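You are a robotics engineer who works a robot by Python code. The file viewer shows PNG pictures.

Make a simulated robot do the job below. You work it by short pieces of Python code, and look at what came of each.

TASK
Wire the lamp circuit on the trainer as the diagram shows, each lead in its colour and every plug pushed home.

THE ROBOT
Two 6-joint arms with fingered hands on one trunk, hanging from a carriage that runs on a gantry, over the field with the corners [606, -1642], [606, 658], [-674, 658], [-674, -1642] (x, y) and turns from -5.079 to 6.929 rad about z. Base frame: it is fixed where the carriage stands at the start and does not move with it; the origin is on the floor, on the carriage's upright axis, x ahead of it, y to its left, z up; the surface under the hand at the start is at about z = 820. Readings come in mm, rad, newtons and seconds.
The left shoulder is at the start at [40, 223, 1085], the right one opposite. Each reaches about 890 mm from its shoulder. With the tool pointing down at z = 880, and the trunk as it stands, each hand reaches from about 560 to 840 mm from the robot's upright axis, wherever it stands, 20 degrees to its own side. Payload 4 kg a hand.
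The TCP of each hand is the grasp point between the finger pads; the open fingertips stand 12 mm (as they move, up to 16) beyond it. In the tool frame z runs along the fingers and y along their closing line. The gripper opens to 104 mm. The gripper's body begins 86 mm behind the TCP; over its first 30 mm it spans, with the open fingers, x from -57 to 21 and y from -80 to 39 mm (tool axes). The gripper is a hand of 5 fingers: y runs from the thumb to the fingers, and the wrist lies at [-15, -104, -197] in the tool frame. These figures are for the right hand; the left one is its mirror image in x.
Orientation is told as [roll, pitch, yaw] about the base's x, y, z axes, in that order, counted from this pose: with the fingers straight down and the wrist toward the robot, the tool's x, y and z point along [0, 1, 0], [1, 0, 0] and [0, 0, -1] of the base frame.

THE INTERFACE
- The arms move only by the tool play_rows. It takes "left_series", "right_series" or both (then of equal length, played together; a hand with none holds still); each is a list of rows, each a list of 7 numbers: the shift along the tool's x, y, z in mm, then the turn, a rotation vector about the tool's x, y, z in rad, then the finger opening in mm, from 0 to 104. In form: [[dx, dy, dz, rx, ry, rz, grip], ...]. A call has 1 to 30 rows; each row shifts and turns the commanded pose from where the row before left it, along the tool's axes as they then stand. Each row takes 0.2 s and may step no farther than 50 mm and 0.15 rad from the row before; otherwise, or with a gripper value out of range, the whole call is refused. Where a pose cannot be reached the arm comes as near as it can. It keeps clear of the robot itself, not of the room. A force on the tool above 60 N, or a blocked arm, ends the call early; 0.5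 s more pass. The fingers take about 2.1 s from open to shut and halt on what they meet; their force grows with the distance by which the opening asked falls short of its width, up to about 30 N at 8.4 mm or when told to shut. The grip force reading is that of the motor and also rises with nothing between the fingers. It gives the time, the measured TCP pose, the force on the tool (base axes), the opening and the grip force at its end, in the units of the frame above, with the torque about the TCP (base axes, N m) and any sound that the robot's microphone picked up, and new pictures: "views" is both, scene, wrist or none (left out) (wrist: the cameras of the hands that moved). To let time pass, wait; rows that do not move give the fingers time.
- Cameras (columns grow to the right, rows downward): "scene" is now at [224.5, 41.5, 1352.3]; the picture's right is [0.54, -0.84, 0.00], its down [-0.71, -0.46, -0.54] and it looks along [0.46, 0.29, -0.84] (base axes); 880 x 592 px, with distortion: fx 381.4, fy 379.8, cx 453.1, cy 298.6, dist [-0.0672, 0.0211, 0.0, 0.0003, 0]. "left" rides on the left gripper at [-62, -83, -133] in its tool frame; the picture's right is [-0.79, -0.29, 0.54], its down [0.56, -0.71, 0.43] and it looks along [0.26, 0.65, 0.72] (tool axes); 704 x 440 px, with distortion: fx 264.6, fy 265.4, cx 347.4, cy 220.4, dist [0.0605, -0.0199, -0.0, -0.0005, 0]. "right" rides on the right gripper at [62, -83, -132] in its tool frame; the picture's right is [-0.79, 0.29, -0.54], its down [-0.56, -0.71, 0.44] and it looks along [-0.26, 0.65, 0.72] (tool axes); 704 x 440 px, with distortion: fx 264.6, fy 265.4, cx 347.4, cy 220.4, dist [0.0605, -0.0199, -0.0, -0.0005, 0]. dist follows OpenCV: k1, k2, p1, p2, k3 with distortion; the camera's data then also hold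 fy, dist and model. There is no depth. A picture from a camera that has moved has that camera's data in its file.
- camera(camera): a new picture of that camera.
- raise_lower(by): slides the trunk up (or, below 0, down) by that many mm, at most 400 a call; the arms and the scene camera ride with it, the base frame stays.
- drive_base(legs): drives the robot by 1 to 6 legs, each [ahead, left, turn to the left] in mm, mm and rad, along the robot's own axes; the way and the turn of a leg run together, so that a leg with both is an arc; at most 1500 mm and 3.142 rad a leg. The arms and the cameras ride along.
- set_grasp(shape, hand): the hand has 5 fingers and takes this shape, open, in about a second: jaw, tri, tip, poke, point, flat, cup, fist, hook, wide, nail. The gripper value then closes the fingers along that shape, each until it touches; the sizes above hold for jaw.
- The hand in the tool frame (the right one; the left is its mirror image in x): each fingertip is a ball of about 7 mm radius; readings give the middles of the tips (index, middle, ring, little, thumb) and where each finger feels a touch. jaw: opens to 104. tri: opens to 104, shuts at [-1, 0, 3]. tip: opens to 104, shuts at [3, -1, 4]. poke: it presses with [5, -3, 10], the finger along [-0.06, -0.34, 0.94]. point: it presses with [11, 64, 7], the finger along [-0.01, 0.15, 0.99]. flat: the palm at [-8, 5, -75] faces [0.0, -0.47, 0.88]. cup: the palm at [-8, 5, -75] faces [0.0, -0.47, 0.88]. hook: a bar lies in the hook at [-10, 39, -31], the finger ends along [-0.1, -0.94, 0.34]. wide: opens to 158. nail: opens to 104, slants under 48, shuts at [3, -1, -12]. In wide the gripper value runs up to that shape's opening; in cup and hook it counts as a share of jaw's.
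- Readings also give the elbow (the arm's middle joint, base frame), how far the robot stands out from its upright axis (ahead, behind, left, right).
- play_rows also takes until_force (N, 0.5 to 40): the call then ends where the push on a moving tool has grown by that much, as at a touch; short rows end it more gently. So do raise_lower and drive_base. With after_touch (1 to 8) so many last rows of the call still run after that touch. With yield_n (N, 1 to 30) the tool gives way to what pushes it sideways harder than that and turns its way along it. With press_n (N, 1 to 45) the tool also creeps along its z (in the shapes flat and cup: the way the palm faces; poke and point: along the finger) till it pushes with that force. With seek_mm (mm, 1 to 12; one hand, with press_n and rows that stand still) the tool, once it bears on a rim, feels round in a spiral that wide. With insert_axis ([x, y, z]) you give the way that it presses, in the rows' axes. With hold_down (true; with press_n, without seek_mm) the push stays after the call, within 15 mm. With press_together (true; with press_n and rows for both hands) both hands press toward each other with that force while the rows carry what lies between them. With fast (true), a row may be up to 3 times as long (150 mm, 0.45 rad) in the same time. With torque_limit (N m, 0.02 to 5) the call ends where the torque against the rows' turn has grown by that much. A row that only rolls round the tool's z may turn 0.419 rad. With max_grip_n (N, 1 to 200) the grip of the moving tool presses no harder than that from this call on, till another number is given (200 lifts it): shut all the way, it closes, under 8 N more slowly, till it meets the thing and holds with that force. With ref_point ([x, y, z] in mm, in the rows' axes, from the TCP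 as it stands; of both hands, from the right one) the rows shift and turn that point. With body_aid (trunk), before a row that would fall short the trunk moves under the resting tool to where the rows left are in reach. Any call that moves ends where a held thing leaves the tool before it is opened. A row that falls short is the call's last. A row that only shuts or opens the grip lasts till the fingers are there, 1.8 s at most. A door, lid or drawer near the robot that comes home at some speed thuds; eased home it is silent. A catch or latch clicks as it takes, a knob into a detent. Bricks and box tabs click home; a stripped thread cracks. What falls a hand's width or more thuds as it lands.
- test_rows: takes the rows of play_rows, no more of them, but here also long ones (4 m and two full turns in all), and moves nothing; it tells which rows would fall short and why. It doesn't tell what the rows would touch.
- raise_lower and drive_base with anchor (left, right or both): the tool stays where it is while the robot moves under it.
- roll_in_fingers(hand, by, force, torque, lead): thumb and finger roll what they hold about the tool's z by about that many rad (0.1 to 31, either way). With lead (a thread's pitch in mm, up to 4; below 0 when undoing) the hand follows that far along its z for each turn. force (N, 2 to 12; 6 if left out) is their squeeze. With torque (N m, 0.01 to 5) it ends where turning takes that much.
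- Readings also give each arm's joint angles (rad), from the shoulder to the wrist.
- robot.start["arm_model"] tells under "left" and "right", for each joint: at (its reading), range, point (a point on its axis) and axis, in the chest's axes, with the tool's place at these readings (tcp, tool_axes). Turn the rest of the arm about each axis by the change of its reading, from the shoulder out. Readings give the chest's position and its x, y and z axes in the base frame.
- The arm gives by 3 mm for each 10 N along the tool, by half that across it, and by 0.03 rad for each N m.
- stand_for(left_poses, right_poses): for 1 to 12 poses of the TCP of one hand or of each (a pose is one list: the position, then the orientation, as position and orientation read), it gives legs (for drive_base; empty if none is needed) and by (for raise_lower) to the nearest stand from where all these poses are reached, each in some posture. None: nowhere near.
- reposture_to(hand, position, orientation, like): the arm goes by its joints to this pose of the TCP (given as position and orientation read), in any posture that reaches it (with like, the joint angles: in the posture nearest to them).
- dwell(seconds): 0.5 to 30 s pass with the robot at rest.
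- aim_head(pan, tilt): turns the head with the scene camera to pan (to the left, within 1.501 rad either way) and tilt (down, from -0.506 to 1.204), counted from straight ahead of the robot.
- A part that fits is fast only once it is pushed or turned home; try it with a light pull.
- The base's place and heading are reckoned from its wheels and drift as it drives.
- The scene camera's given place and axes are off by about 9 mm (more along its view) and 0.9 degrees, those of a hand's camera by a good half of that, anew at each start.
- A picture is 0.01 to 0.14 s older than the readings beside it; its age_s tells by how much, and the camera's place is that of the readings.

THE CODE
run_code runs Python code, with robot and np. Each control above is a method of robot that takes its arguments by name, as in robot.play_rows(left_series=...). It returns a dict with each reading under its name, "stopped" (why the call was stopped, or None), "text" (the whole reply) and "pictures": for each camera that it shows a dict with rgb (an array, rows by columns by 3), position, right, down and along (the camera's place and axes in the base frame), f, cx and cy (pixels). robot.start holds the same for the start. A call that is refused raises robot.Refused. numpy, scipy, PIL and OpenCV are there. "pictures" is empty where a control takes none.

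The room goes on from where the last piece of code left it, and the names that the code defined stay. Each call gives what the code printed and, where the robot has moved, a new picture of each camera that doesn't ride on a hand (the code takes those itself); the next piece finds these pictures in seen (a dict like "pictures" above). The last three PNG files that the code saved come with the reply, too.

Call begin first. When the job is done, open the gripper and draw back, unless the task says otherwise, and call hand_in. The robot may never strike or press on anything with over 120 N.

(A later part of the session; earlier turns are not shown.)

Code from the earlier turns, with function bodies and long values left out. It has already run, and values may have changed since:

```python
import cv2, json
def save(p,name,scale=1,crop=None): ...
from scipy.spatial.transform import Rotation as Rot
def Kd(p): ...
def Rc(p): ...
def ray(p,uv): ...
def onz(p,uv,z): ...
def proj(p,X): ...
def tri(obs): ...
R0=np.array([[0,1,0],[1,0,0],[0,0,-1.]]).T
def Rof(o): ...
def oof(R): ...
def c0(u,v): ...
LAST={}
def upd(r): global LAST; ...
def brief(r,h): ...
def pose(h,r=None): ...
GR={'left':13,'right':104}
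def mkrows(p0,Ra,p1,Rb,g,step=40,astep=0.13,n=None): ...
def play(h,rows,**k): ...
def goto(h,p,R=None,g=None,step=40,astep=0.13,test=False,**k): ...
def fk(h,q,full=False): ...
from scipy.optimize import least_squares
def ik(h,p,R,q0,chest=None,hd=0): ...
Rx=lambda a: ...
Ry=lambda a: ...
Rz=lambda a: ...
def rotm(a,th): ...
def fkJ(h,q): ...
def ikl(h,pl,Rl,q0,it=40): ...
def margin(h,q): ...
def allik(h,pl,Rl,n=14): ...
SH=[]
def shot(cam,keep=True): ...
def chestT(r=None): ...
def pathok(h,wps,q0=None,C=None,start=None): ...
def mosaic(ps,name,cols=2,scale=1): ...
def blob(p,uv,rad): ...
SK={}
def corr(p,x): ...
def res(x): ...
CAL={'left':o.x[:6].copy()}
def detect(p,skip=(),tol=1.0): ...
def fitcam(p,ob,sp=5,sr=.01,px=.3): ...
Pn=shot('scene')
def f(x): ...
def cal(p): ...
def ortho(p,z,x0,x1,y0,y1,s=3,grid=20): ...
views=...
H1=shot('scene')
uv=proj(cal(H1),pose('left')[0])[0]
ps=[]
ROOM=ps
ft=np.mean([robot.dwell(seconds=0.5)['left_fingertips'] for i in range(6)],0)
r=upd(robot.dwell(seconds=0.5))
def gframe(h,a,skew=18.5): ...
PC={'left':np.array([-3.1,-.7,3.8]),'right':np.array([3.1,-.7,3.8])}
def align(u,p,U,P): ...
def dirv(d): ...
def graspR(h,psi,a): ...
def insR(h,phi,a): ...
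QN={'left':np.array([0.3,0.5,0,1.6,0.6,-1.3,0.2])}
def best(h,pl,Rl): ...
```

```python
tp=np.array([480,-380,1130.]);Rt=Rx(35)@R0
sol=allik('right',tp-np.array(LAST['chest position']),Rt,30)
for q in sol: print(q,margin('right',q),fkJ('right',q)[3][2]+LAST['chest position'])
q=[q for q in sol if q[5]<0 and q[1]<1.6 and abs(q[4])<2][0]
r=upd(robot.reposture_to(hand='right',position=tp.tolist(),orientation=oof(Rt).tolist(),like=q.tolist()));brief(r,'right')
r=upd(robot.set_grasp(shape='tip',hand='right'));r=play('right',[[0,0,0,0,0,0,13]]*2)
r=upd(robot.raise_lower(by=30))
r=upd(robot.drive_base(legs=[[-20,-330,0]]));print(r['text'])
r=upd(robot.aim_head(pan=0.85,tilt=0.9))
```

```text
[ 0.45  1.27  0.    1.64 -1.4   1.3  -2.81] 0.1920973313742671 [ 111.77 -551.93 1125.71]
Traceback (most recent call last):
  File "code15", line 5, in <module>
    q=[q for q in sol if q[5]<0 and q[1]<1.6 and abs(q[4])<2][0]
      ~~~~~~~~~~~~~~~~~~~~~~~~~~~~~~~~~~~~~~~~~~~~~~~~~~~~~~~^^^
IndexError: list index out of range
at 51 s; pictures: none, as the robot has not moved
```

```python
print(LAST['left_joint angles'])
tp=np.array([540,-370,1080.]);Rt=Rx(30)@R0
q0=np.array(LAST['left_joint angles'])*[1,1,1,1,-1,1,-1]
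q,e=ikl('right',tp-np.array(LAST['chest position']),Rt,q0);print(q,e,margin('right',q))
assert e<1e-3
r=upd(robot.reposture_to(hand='right',position=tp.tolist(),orientation=oof(Rt).tolist(),like=q.tolist()));brief(r,'right');print(r['right_joint angles'])
r=upd(robot.set_grasp(shape='tip',hand='right'));r=play('right',[[0,0,0,0,0,0,13]]*2)
r=upd(robot.raise_lower(by=30))
r=upd(robot.drive_base(legs=[[-20,-330,0]]));print(r['text'])
r=upd(robot.aim_head(pan=0.85,tilt=0.9))
```

```text
[0.609, 0.929, 0.0, 2.049, 1.372, -1.539, 0.808]
[ 0.59  0.89  0.    1.93  1.28 -1.56  0.63] 0.00014454204184624102 0.45146694238944907
right pos [ 539.8 -371.1 1080.6] ori [0.521, 0.003, -0.001] F [-0.6 -0.1 -0.1] T [ 0.01 -0.01  0.01] grip 103.7 0.1 stop None
[0.583, 0.89, 0.0, 1.937, 1.278, -1.552, 0.634]
time: 60.7
left_position: [499.4, 6.4, 1149.8]
left_orientation: [-0.611, 0.0, -0.001]
left_contact_force: [0.5, -0.4, 0.0]
left_ft_torque: [-0.03, -0.02, 0.02]
left_grip_width: 14.1
left_finger_force: 0.0
left_shape: tip
left_fingertips: [[-7.7, 12.6, 3.8], [9.9, -3.8, -47.0], [26.5, -6.5, -55.7], [42.1, -9.2, -61.0], [-0.1, -14.1, 2.3]]
left_joint angles: [0.607, 0.93, 0.0, 2.049, 1.374, -1.536, 0.808]
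left_elbow: [165.5, 176.9, 1084.8]
right_position: [518.4, -695.3, 1110.0]
right_orientation: [0.524, 0.0, -0.002]
right_contact_force: [0.2, -1.7, -0.8]
right_ft_torque: [-0.06, -0.03, -0.01]
right_grip_width: 14.0
right_finger_force: 0.0
right_shape: tip
right_fingertips: [[7.4, 13.1, 4.2], [-9.5, -4.2, -46.4], [-26.0, -7.1, -55.2], [-41.2, -9.7, -62.1], [-0.8, -15.8, 2.1]]
right_joint angles: [0.583, 0.888, 0.0, 1.936, 1.278, -1.552, 0.634]
right_elbow: [162.0, -814.7, 1071.2]
trunk travel left (down, up): [-569.0, 231.0]
robot x, y, heading: [-20.0, -322.7, 0.002]
stands out: [582.0, 94.0, 578.0, 568.0]
chest position: [-20.2, -325.5, 1235.4]
chest axes: [[1.0, -0.0001, 0.0], [0.0001, 1.0, -0.0001], [0.0, 0.0001, 1.0]]
head pan, tilt: [0.002, 1.201]
at 62 s; pictures: scene
```

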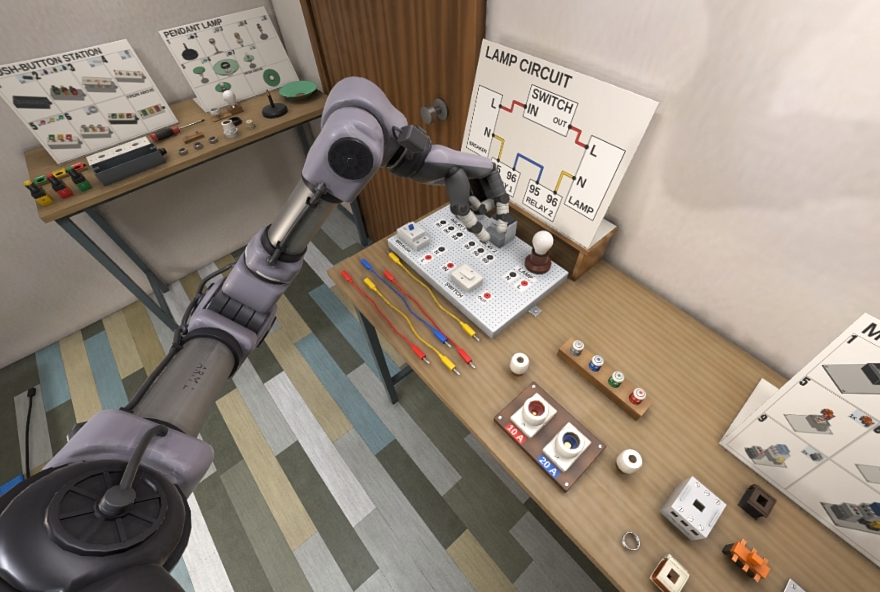

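```python
DR=[np.eye(3),np.zeros(3)]
def pose(h,r=None):
    r=r or LAST
    return DR[0]@np.array(r[h+'_position'],float)+DR[1],DR[0]@Rof(r[h+'_orientation'])
def chestT(r=None):
    r=r or LAST
    return DR[0]@np.array(r['chest position'],float)+DR[1],DR[0]@np.array(r['chest axes'],float).T
def xf(p,D):
    q=dict(p);q['position']=D[0]@p['position']+D[1]
    for k in ['right','down','along']: q[k]=D[0]@p[k]
    return q
def shot(cam,keep=True):
    r=robot.camera(camera=cam);p=r['pictures'][cam];p['cam']=cam
    rr=r if 'left_position' in r else LAST
    p['raw']={h:(np.array(rr[h+'_position'],float),Rof(rr[h+'_orientation'])) for h in ['left','right']}
    p['tips']={h:np.array(rr[h+'_fingertips']) for h in ['left','right']}
    p['D']=[DR[0].copy(),DR[1].copy()]
    if keep: SH.append(p)
    return p
def cal(p,D=None): return xf(corr(p,CAL[p.get('cam','scene')]),D or p.get('D',[np.eye(3),np.zeros(3)]))
def Dof(x):
    R=Rot.from_euler('z',x[3]).as_matrix();c=np.array([630,200,850.]);return [R,c-R@c+x[:3]]
def reloc(ps,skip=(),apply=True,sz=.7):
    global DR
    D=DR
    for it in range(2):
        obs=[detect(cal(p,D),skip) for p in ps]
        def f(x):
            r=[]
            for p,ob in zip(ps,obs):
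                c=cal(p,Dof(x));r+=[(proj(c,SK[n])[0]-b)/.4 for n,b in ob.items()]
            return np.r_[np.ravel(r),x[2]/sz,x[3]/.02]
        o=least_squares(f,np.zeros(4),x_scale=[1,1,1,.003],loss='soft_l1');D=Dof(o.x)
    print('drift',o.x[:3],np.degrees(o.x[3]).round(2),[len(b) for b in obs],'res',np.round(np.abs(o.fun[:-2]).max()*.4,2),np.round(np.median(np.abs(o.fun[:-2]))*.4,2))
    if apply:
        DR=D
        for p in ps:p['D']=D
    return o.x
w=[((580,250,980),Rx(-30)@R0),((600,150,980),Rz(15)@Rx(-25)@R0),((480,60,960),graspR('left',-90,33))]
for o in pathok('left',w):print(o)
ps=[]
for p,R in w:
    goto('left',p,R);upd(robot.dwell(seconds=.5));ps.append(shot('left'))
mosaic(ps,'a.png')
for p in ps: print({n:np.round(b-proj(cal(p),SK[n])[0],1).tolist() for n,b in detect(cal(p),tol=2).items()})
```

```text
(0.52, 0.0, [1.0, 0.8, 0.7, 1.1, -1.5, -0.3], 'elbow', [244.0, 138.0, 1131.0], 'wrist', [475.0, 362.0, 1143.0])
(0.61, 0.0, [0.6, 0.7, 1.5, 0.9, -1.4, 0.4], 'elbow', [193.0, 117.0, 1033.0], 'wrist', [474.0, 217.0, 1152.0])
(0.49, 0.0, [0.1, 1.0, 2.0, 1.1, -1.2, 0.9], 'elbow', [67.0, 186.0, 1052.0], 'wrist', [376.0, 152.0, 1136.0])
{'R2_96': [0.3, -0.3], 'R2_98': [0.2, -0.3], 'L': [0.6, -0.6], 'IN': [0.4, -0.5], 'OUT': [0.4, -0.3], 'LN': [0.3, -0.3], 'LL': [0.2, -0.2]}
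{'R2_96': [-1.2, -1.0], 'N': [-1.7, -0.9], 'L': [-1.8, -0.7], 'IN': [-1.4, -0.8], 'OUT': [-0.6, -0.8], 'LN': [-0.7, -1.0], 'LL': [-0.6, -1.0]}
{'R1_95': [-0.4, -1.1], 'R1_96': [-0.2, -2.4], 'LN': [0.0, -0.8], 'LL': [0.1, -0.7]}
at 69 s; pictures: scene, a.png
```

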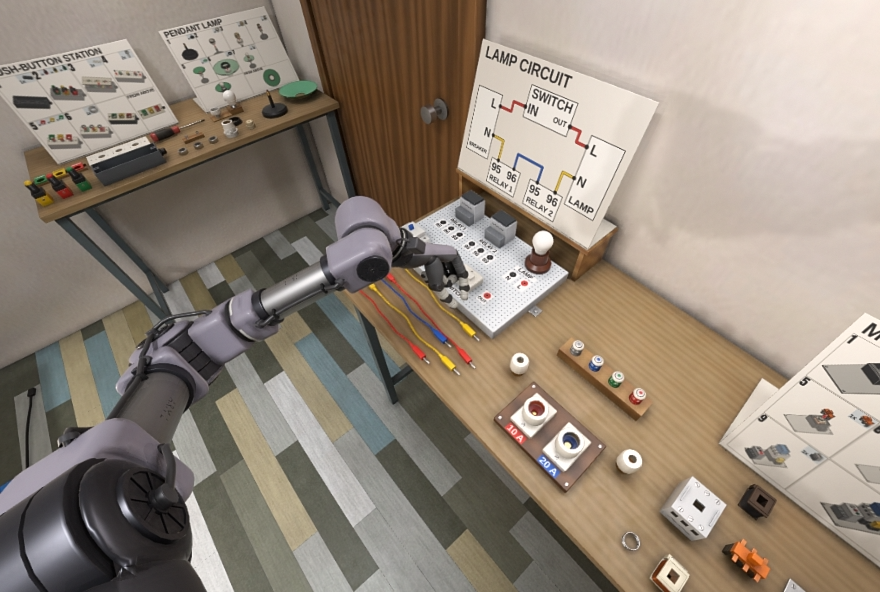

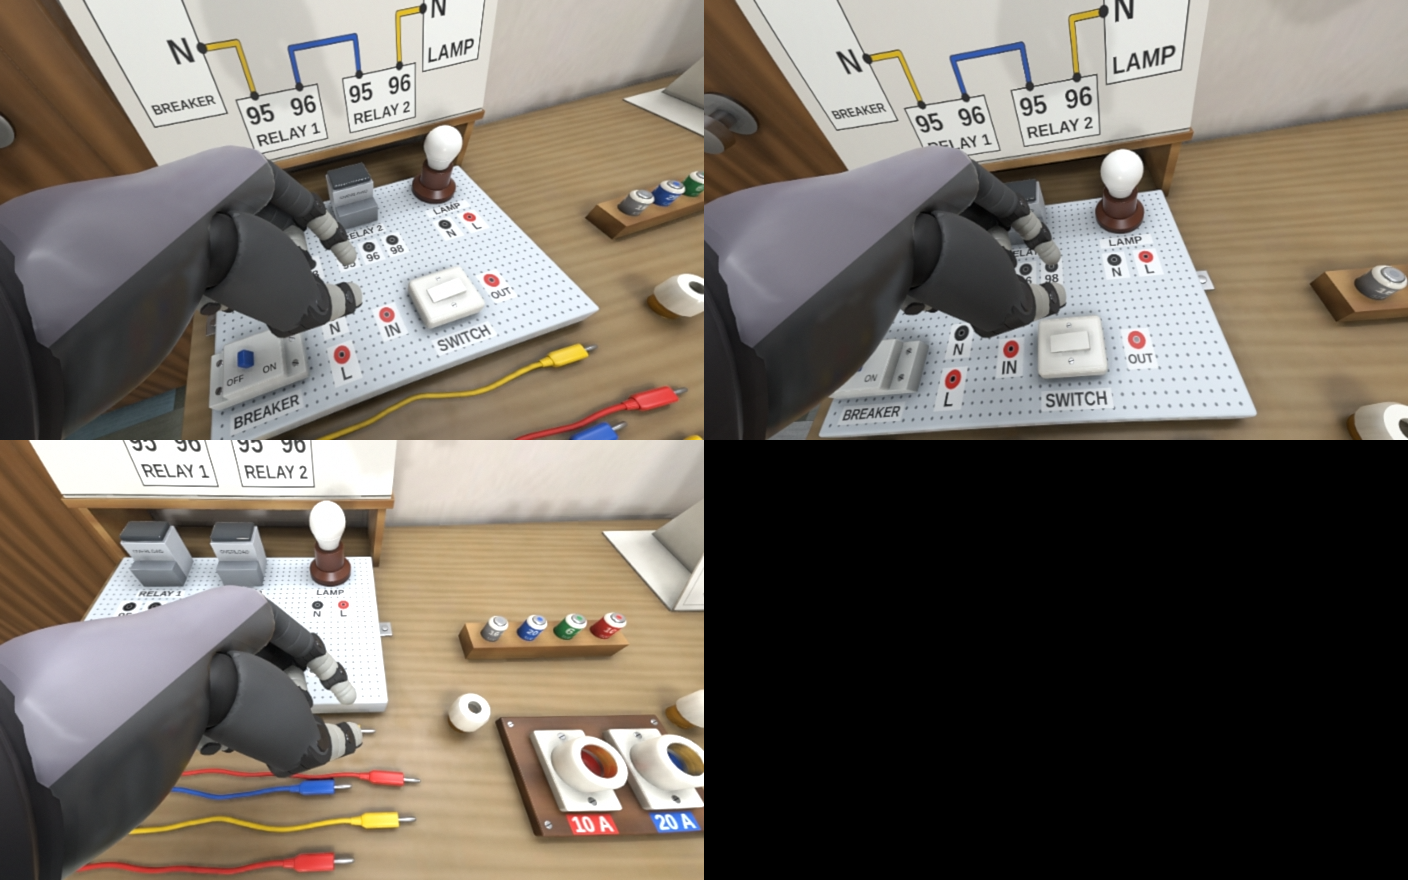

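```python
reloc(ps[:2])
def pc(h,r=None):
    p,R=pose(h,r);return p+R@PC[h]
def gopc(h,X,R=None,**k):
    R=pose(h)[1] if R is None else R
    return goto(h,np.array(X,float)-R@PC[h],R,**k)
def shift(h,d,n=None,g=None,step=10,**k):
    p,R=pose(h);g=GR[h] if g is None else g
    return play(h,mkrows(p,R,p+np.array(d,float),R,g,step=step,n=n),**k)
def tipsW(h,r=None):
    r=r or LAST;p,R=pose(h,r);return np.array(r[h+'_fingertips'])@R.T+p
def touchinfo(r): return {k:v for k,v in r.items() if 'touch' in k or 'sound' in k or 'feel' in k}
gopc('left',(412,-70,880),graspR('left',-90,25),g=22)
for a in [25,33,40]:
    gopc('left',(412,-70,850),graspR('left',-90,a))
    r=shift('left',(0,0,-30),step=1.5,until_force=2.5)
    brief(r,'left');print(a,pc('left'),tipsW('left')[:,2],touchinfo(r))
    if a==33: p=shot('left');save(p,'a.png',2)
    shift('left',(0,0,22))
print(r['text'])
```

```text
drift [-0.05 -0.58 -1.97] 0.1 [7, 7] res 1.46 0.31
left pos [413.9 -65.  832.5] ori [-0.416, 0.128, 0.298] F [0.2 0.8 2.9] T [-0.01  0.   -0.01] grip 21.1 0.1 stop stopped in row 17 (left hand): the force on the tool changed by as much as was asked; the commanded pose now lies on the row's line, as far along as the tool got
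25 [414.65 -70.41 828.41] [827.15 869.69 871.27 870.17 829.9 ] {'left_touch': [[-3.6, 17.4, 12.3], None, None, None, None]}
left pos [413.  -61.8 831.7] ori [-0.546, 0.171, 0.268] F [-0.4  0.2  1.1] T [0.01 0.03 0.  ] grip 23.6 0.1 stop stopped in row 17 (left hand): the force on the tool changed by as much as was asked; the commanded pose now lies on the row's line, as far along as the tool got
33 [413.69 -67.46 828.23] [826.71 864.89 864.18 861.12 830.04] {'left_touch': [[-2.7, 18.2, 12.0], None, None, None, None]}
left pos [410.5 -64.9 831.1] ori [-0.682, 0.206, 0.248] F [-0.9 -0.8  1.8] T [-0.03 -0.03 -0.03] grip 21.8 0.1 stop stopped in row 18 (left hand): the force on the tool changed by as much as was asked; the commanded pose now lies on the row's line, as far along as the tool got
40 [411.22 -70.72 828.3 ] [825.81 859.51 856.43 851.39 830.29] {'left_touch': [[-2.9, 16.3, 12.2], None, None, None, None]}
time: 88.0
left_position: [410.5, -64.9, 831.1]
left_orientation: [-0.682, 0.206, 0.248]
left_contact_force: [-0.9, -0.8, 1.8]
left_ft_torque: [-0.03, -0.03, -0.03]
left_grip_width: 21.8
left_finger_force: 0.1
left_shape: tip
left_fingertips: [[-5.8, 15.5, 4.9], [9.9, -3.8, -47.0], [26.5, -6.5, -55.7], [42.1, -9.2, -61.0], [0.4, -18.4, 3.1]]
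left_touch: [[-2.9, 16.3, 12.2], -, -, -, -]
left_joint angles: [-0.188, 0.496, 0.0, 2.152, 0.735, -1.173, 0.817]
left_elbow: [-10.2, 62.0, 933.4]
right_position: [519.5, -695.5, 1110.4]
right_orientation: [0.524, 0.0, -0.002]
right_contact_force: [0.1, 0.1, 0.6]
right_ft_torque: [-0.02, 0.02, 0.04]
right_grip_width: 14.0
right_finger_force: 0.0
right_shape: tip
right_fingertips: [[7.4, 13.1, 4.2], [-9.5, -4.2, -46.4], [-26.0, -7.1, -55.2], [-41.2, -9.7, -62.1], [-0.8, -15.8, 2.1]]
right_joint angles: [0.583, 0.888, 0.0, 1.936, 1.278, -1.552, 0.634]
right_elbow: [160.7, -815.4, 1069.7]
left joints allow a turn about the tool's z of: [2.269, -0.873]
trunk travel left (down, up): [-569.0, 231.0]
robot x, y, heading: [-18.8, -324.3, 0.002]
stands out: [582.0, 94.0, 458.0, 567.0]
chest position: [-20.2, -325.5, 1235.4]
chest axes: [[1.0, 0.0, 0.0], [0.0, 1.0, 0.0001], [0.0, -0.0001, 1.0]]
head pan, tilt: [0.85, 0.899]
stopped in row 18 (left hand): the force on the tool changed by as much as was asked; the commanded pose now lies on the row's line, as far along as the tool got
at 89 s; pictures: scene, a.png
```

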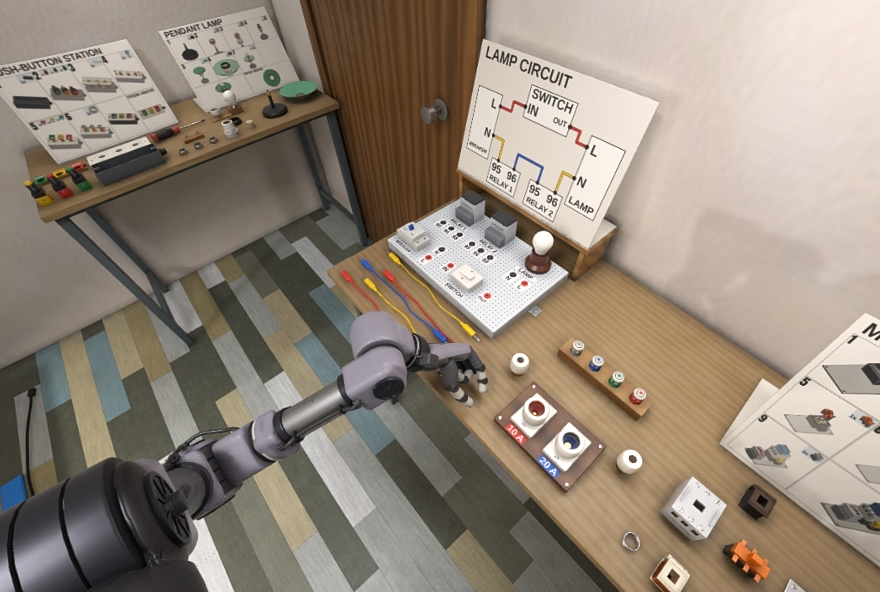

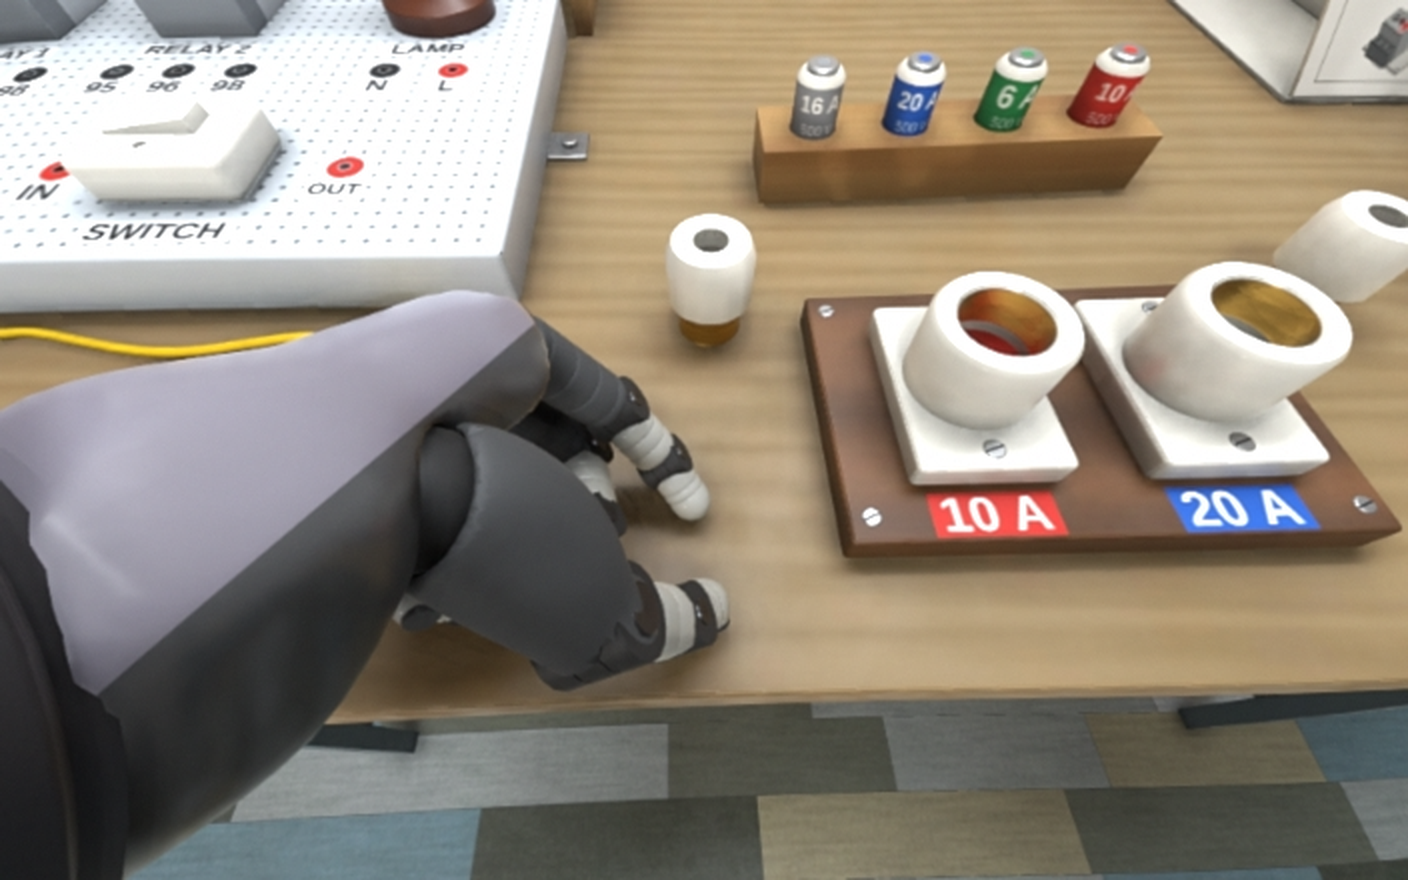

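```python
def gframe(h,a,skew=14,pit=3):
    m=1 if h=='right' else -1;k=np.radians(skew);a=np.radians(a);t=np.radians(pit)
    u=np.array([m*np.sin(k)*np.cos(t),np.cos(k)*np.cos(t),np.sin(t)]);e=np.array([m*np.cos(k),-np.sin(k),0])
    z=np.array([0,0,1.])-u*u[2];z/=np.linalg.norm(z)
    return u,np.cos(a)*e+np.sin(a)*z
PC={'left':np.array([-3.3,-1,3.4]),'right':np.array([3.3,-1,3.4])}
for a in [45,51,57]:
    gopc('left',(412,-82,860),graspR('left',-90,a))
    r=shift('left',(0,0,-40),step=1.5,until_force=2.5)
    brief(r,'left');print(a,pc('left'),tipsW('left')[:,2],touchinfo(r),r['left_fingertips'])
    shift('left',(0,0,22))
```

```text
left pos [411.2 -77.2 828.9] ori [-0.77, 0.141, 0.21] F [ 0.3 -1.3  0.6] T [ 0.01 -0.02 -0.01] grip 24.1 0.1 stop stopped in row 24 (left hand): the force on the tool changed by as much as was asked; the commanded pose now lies on the row's line, as far along as the tool got
45 [411.63 -82.99 826.93] [826.39 854.05 849.17 843.53 827.03] {'left_touch': [None, None, None, [52.3, 17.5, -40.2], None]} [[-7.0, 18.4, 3.9], [9.9, -3.8, -47.0], [26.5, -6.5, -55.7], [41.6, -9.6, -61.8], [0.4, -18.4, 3.1]]
left pos [412.3 -77.3 838. ] ori [-0.888, 0.156, 0.188] F [1.2 0.  1. ] T [0.04 0.01 0.01] grip 24.1 0.1 stop stopped in row 19 (left hand): the force on the tool changed by as much as was asked; the commanded pose now lies on the row's line, as far along as the tool got
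51 [412.7  -83.05 836.59] [836.1  858.33 851.45 843.88 836.65] {'left_touch': [None, None, None, [53.3, 17.6, -41.5], None]} [[-7.0, 18.4, 3.9], [9.9, -3.8, -47.0], [26.5, -6.5, -55.7], [42.2, -10.4, -61.9], [0.4, -18.4, 3.1]]
left pos [411.8 -75.2 844.2] ori [-0.981, 0.172, 0.172] F [-1.2 -0.4  2.5] T [0.09 0.02 0.  ] grip 24.1 0.1 stop stopped in row 14 (left hand): the force on the tool changed by as much as was asked; the commanded pose now lies on the row's line, as far along as the tool got
57 [412.19 -80.88 843.24] [842.67 860.53 852.17 843.38 843.35] {'left_touch': [None, None, None, [52.6, 16.8, -40.7], None]} [[-7.0, 18.4, 3.9], [9.9, -3.8, -47.0], [26.5, -6.5, -55.7], [42.2, -10.4, -61.9], [0.4, -18.4, 3.1]]
at 107 s; pictures: scene
```

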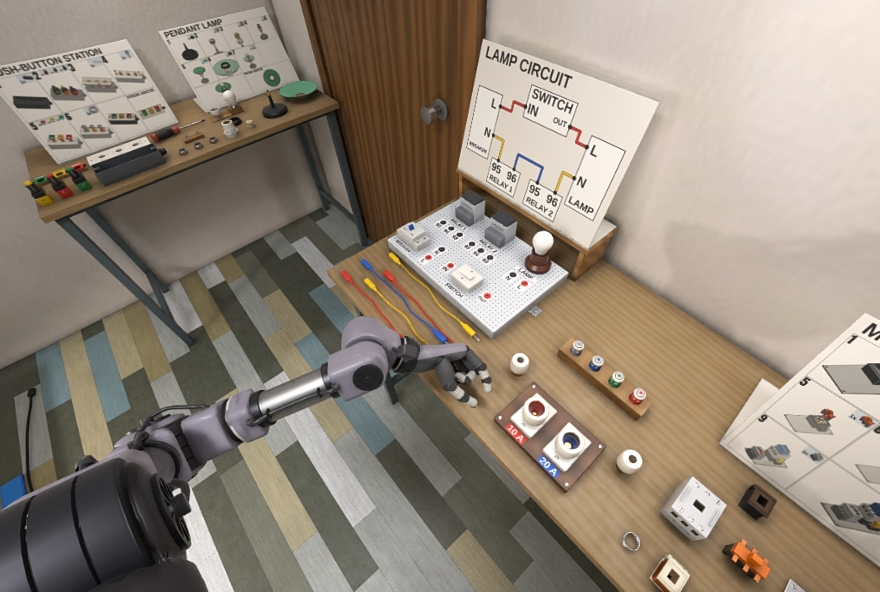

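```python
def rbox(w=6,r=2.2,n=4):
    pts=[]
    for cx,cy,a0 in [(1,1,0),(-1,1,90),(-1,-1,180),(1,-1,270)]:
        for t in np.linspace(a0,a0+90,n): pts.append((cx*(w-r)+r*np.cos(np.radians(t)),cy*(w-r)+r*np.sin(np.radians(t))))
    return np.array(pts)
circ=lambda r:np.array([(r*np.cos(t),r*np.sin(t)) for t in np.linspace(0,2*np.pi,12,endpoint=False)])
def ring(c,z): return np.c_[c,np.full(len(c),z)]
# plug frame: origin front face centre, +z along the pin
BODY=np.vstack([ring(rbox(),0),ring(rbox(),-30),ring(circ(3.6),-34)])
RELIEF=np.vstack([ring(circ(3.4),-34),ring(circ(2.6),-44)])
PIN=np.vstack([ring(circ(2),0),ring(circ(2),15),ring(circ(1),17)])
def plugR(axis,u):
    z=np.array(axis,float);z/=np.linalg.norm(z);x=np.array(u,float)-z*(np.array(u)@z);x/=np.linalg.norm(x);return np.array([x,np.cross(z,x),z]).T
def overlay(c,plugs=(),pts=(),center=None,half=(70,50),S=7):
    uv=proj(c,center)[0];im=np.asarray(c['rgb']);u0=int(np.clip(uv[0]-half[0],0,im.shape[1]-2*half[0]));v0=int(np.clip(uv[1]-half[1],0,im.shape[0]-2*half[1]))
    o=cv2.resize(im[v0:v0+2*half[1],u0:u0+2*half[0]],None,fx=S,fy=S,interpolation=cv2.INTER_CUBIC)
    T=lambda X:((proj(c,X)-[u0,v0]+.5)*S-.5)
    for O,R in plugs:
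        for M in [BODY,RELIEF,PIN]:
            hh=cv2.convexHull((T(M@R.T+O)*16).astype(np.int32));cv2.polylines(o,[hh],True,(0,255,0),1,cv2.LINE_AA,4)
    for X in pts:
        q=T(X)[0];cv2.drawMarker(o,(int(round(q[0])),int(round(q[1]))),(255,0,255),cv2.MARKER_CROSS,12,1)
    cv2.putText(o,f'{u0},{v0} x{S}',(4,14),0,.5,(255,255,255),1)
    return o
def settle(h,X,R,tol=.5,n=3):
    for i in range(n):
        if np.linalg.norm(pc(h)-X)<tol and np.linalg.norm(Rot.from_matrix(pose(h)[1].T@R).as_rotvec())<.012:break
        gopc(h,X,R)
    return pc(h)
Rg=graspR('left',-90,38)
gopc('left',(426,-20,885),Rg,g=24)
gopc('left',(426,28,885),Rg);print(settle('left',np.array([426,28,850.]),Rg))
p=shot('left');c=cal(p)
pl=[(np.array([426,9,826.]),plugR((0,-1,0),(1,0,0))),(np.array([459.8,-1,826.]),plugR(dirv(-94),(1,0,0)))]
tw=tipsW('left');print(tw)
save(overlay(c,pl,[tw[0],tw[4]],(426,20,835),(90,70),7),'a.png')
print([k for k in robot.camera(camera='left')])
```

```text
[427.76  27.17 851.  ]
[[447.09  28.47 851.02]
 [419.13  67.69 882.71]
 [411.97  84.95 879.67]
 [404.    99.72 875.37]
 [408.26  25.69 850.98]]
['stopped', 'text', 'taken', 'pictures']
at 111 s; pictures: scene, a.png
```

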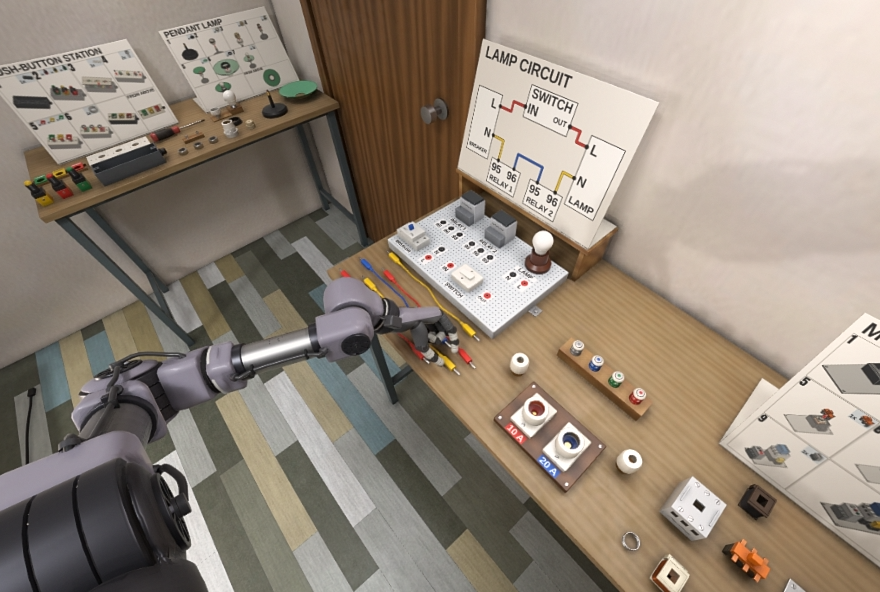

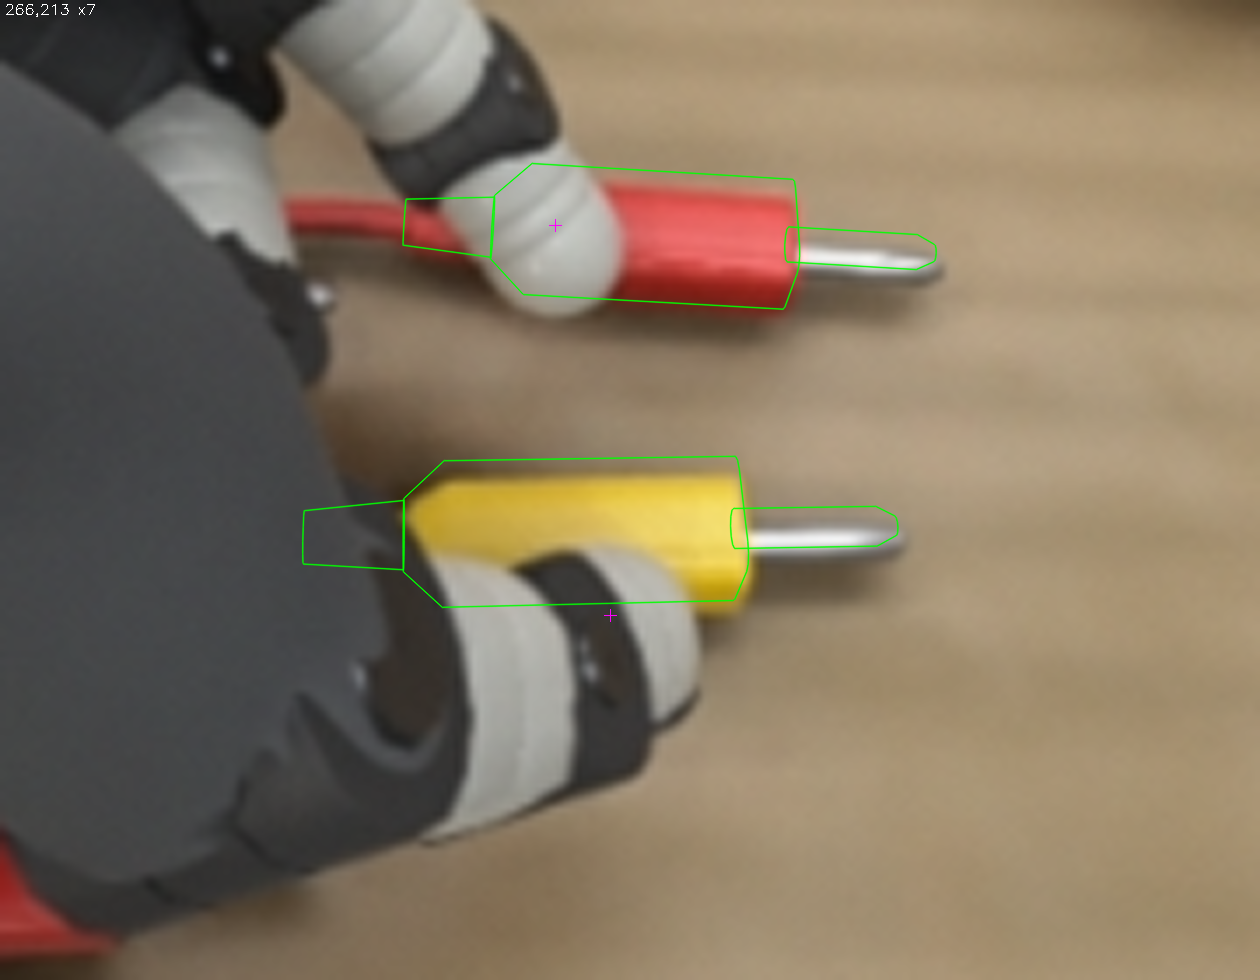

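```python
d=np.array([425,27.5,836.])-pc('left')
r=shift('left',d,step=5);print(pc('left'),r['left_contact_force'],touchinfo(r))
r=shift('left',(0,0,-12),step=1,until_force=2.5);print(pc('left'),r['stopped'],touchinfo(r),tipsW('left'))
r=shift('left',(0,0,.8));print(pc('left'),touchinfo(r))
p=shot('left');a=overlay(cal(p),[],[],(426,20,835),(70,55),5)
r=play('left',[[0,0,0,0,0,0,0]]*3,max_grip_n=12);brief(r,'left');print(touchinfo(r),r['left_fingertips'])
p=shot('left');b=overlay(cal(p),[],[],(426,20,835),(70,55),5)
mosaic([a,b],'a.png')
```

```text
[424.36  26.86 834.5 ] [-0.1, 1.1, 0.6] {}
[423.66  26.06 827.3 ] stopped in row 11 (left hand): the force on the tool changed by as much as was asked; the commanded pose now lies on the row's line, as far along as the tool got {'left_touch': [None, None, None, None, [6.3, -21.8, 11.2]]} [[442.88  26.97 827.33]
 [415.09  66.6  859.01]
 [407.92  83.86 855.98]
 [399.95  98.63 851.68]
 [404.16  24.58 827.32]]
[423.56  26.06 827.3 ] {'left_touch': [None, None, None, None, [5.9, -22.0, 10.9]]}
left pos [424.3  34.3 830.6] ori [-0.663, 0.115, 0.227] F [-0.2  0.5  2.9] T [-0.04  0.07  0.03] grip 8.6 12.3 stop None
{'left_touch': [[-4.5, 4.9, 4.2], None, None, None, [-1.0, -8.5, 4.6]]} [[-6.6, 8.9, 3.6], [10.5, -4.4, -56.5], [27.3, -6.0, -64.2], [41.8, -8.5, -68.3], [0.4, -12.3, 3.0]]
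at 117 s; pictures: scene, a.png
```

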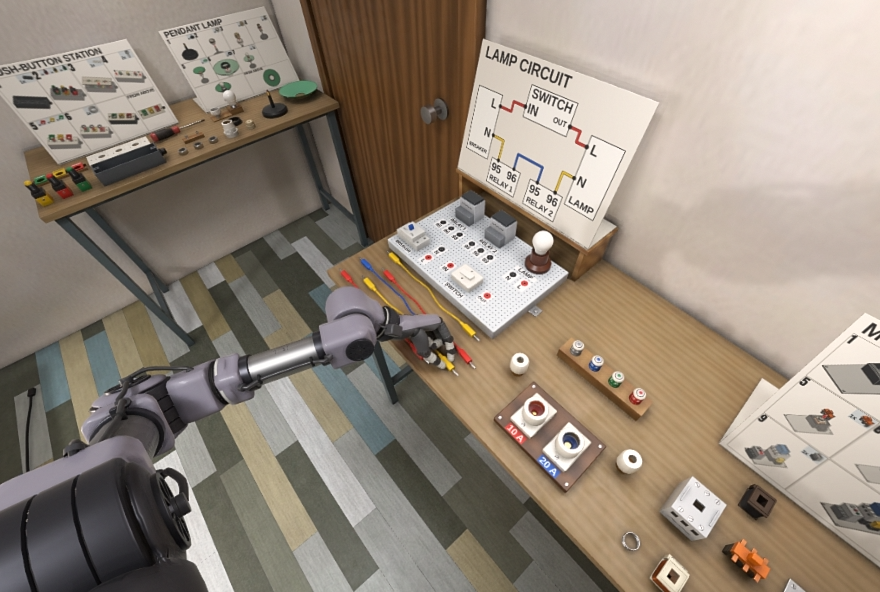

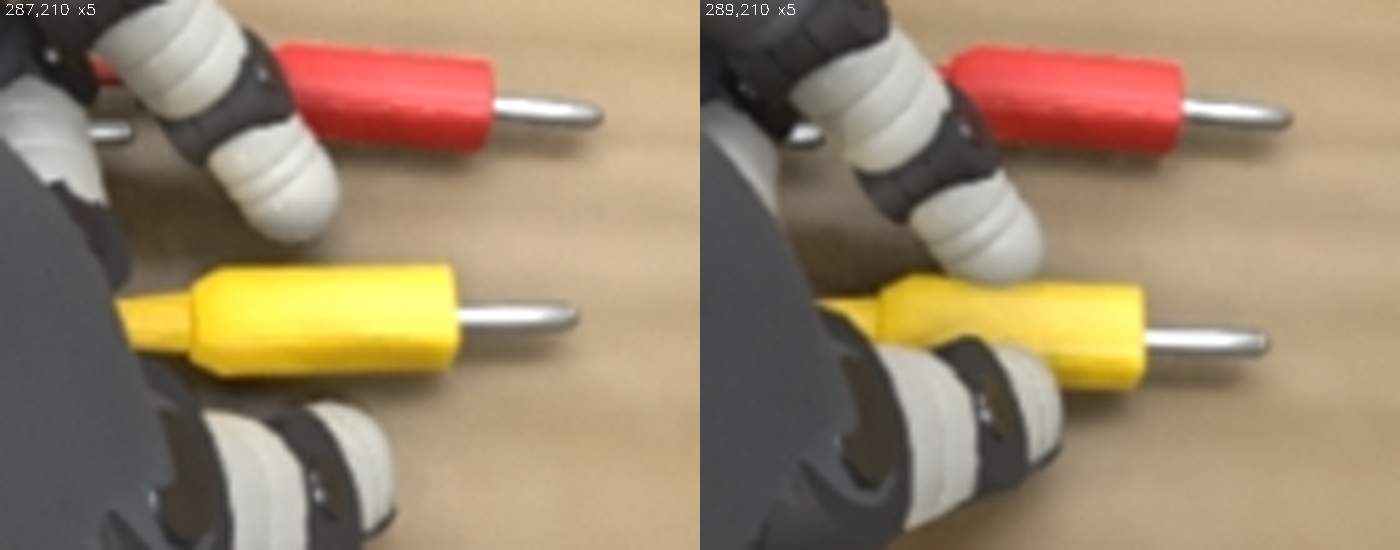

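```python
def hcrop(p,S=5,box=(290,215,430,325)):
    return cv2.resize(np.asarray(p['rgb'])[box[1]:box[3],box[0]:box[2]],None,fx=S,fy=S,interpolation=cv2.INTER_CUBIC)
G0=p
r=shift('left',(0,5,40),step=6);brief(r,'left');print(touchinfo(r),r['left_fingertips'])
p1=shot('left')
r=play('left',[[0,0,0,0,0,0,0]]*3,max_grip_n=22);brief(r,'left');print(touchinfo(r),r['left_fingertips'])
p2=shot('left')
mosaic([hcrop(G0,3),hcrop(p1,3),hcrop(p2,3)],'a.png',3)
ps=shot('scene');save(ps,'b.png',4,(320,220,540,400))
```

```text
left pos [423.   34.5 849.6] ori [-0.663, 0.115, 0.227] F [0.7 0.5 0. ] T [ 0.01 -0.02 -0.02] grip 0.0 2.8 stop stopped in row 5 (left hand): the held thing left the tool; the commanded pose is now the measured one
{} [[-5.7, 6.0, 3.9], [9.6, -3.6, -47.4], [26.3, -7.5, -55.8], [42.6, -10.1, -61.9], [0.6, -7.3, 2.5]]
left pos [422.8  34.6 849.4] ori [-0.663, 0.113, 0.227] F [-0.2 -0.1 -0.3] T [-0.01 -0.04  0.02] grip 0.0 22.4 stop None
{} [[-5.0, -9.0, -2.4], [9.8, -2.0, -54.0], [26.5, -6.2, -62.9], [42.1, -9.3, -68.2], [3.9, 6.2, -2.7]]
at 119 s; pictures: scene, a.png, b.png
```

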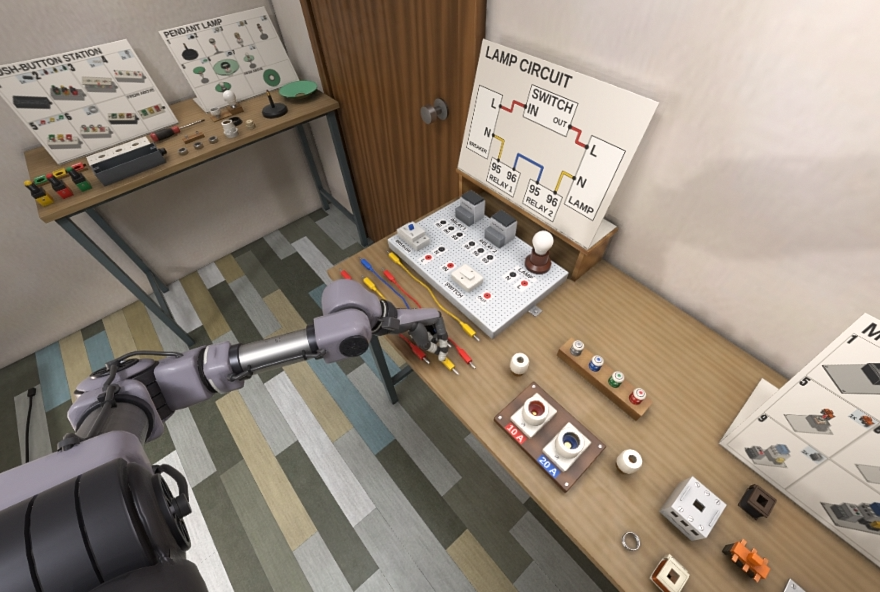

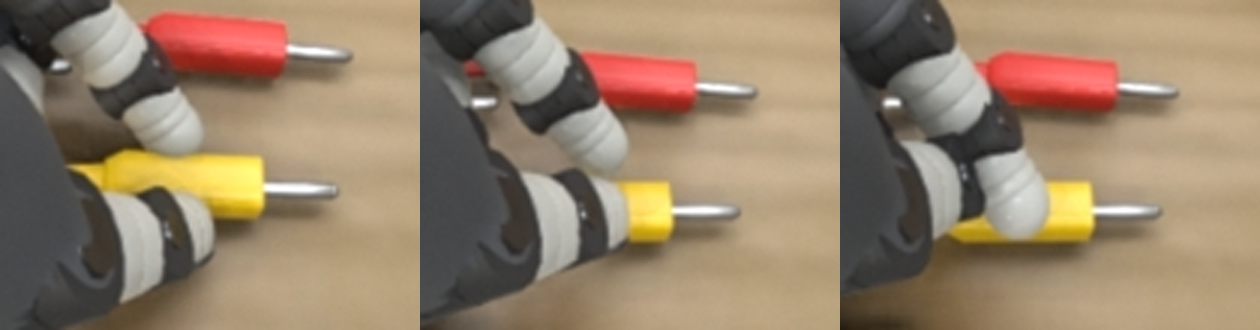

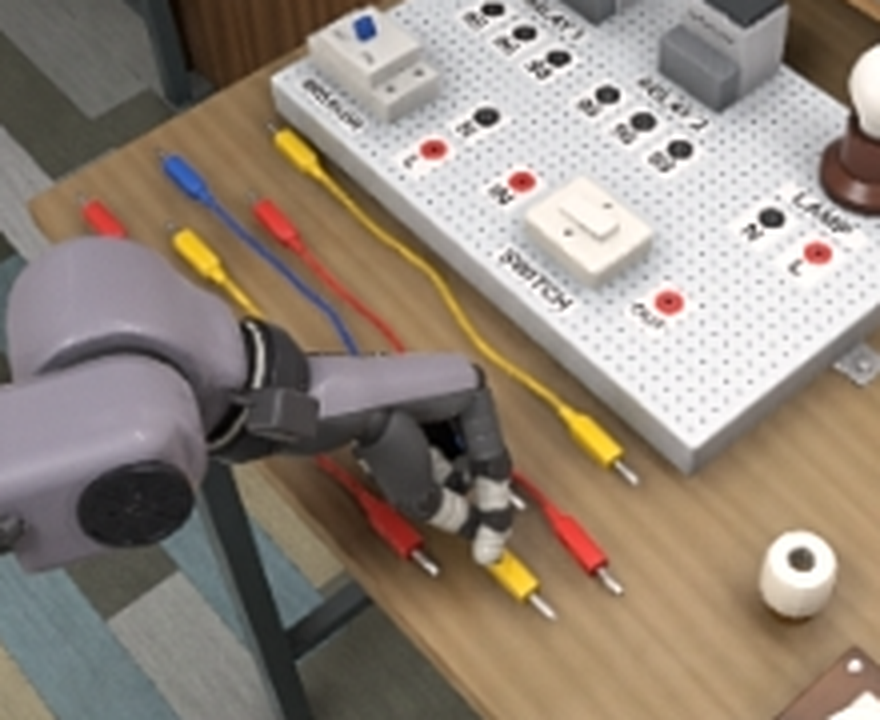

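```python
r=play('left',[[0,0,0,0,0,0,24]]*2);brief(r,'left');print(r['left_fingertips'])
p_,R_=G0['raw']['left'];p_=DR[0]@p_+DR[1];R_=DR[0]@R_
print('closed: contacts',np.array([[-4.5,4.9,4.2],[-1,-8.5,4.6]])@R_.T+p_,'centres',np.array([[-6.6,8.9,3.6],[.4,-12.3,3.0]])@R_.T+p_)
p_,R_=SH[SH.index(G0)-1]['raw']['left'] if False else [q for q in SH if q['cam']=='left'][-4]['raw']['left'];p_=DR[0]@p_+DR[1];R_=DR[0]@R_
print('open: table touch',np.array([[5.9,-22,10.9]])@R_.T+p_)
L=[q for q in SH if q['cam']=='left']
mosaic([hcrop(L[-4],9,(310,235,410,305)),hcrop(L[-3],9,(310,235,410,305)),hcrop(L[-2],9,(310,235,410,305))],'a.png',2,0.8)
```

```text
left pos [422.9  34.6 849.5] ori [-0.663, 0.113, 0.227] F [ 0.   0.9 -0.3] T [0.   0.01 0.02] grip 24.7 0.0 stop None
[[-7.1, 17.8, 4.1], [9.1, -4.0, -46.5], [26.4, -7.9, -55.3], [42.0, -9.8, -61.2], [0.4, -20.1, 3.4]]
closed: contacts [[430.6   28.49 827.53]
 [416.79  27.86 826.61]] centres [[434.96  28.19 828.82]
 [412.69  29.05 827.45]]
open: table touch [[401.35  23.6  818.21]]
at 120 s; pictures: scene, a.png
```

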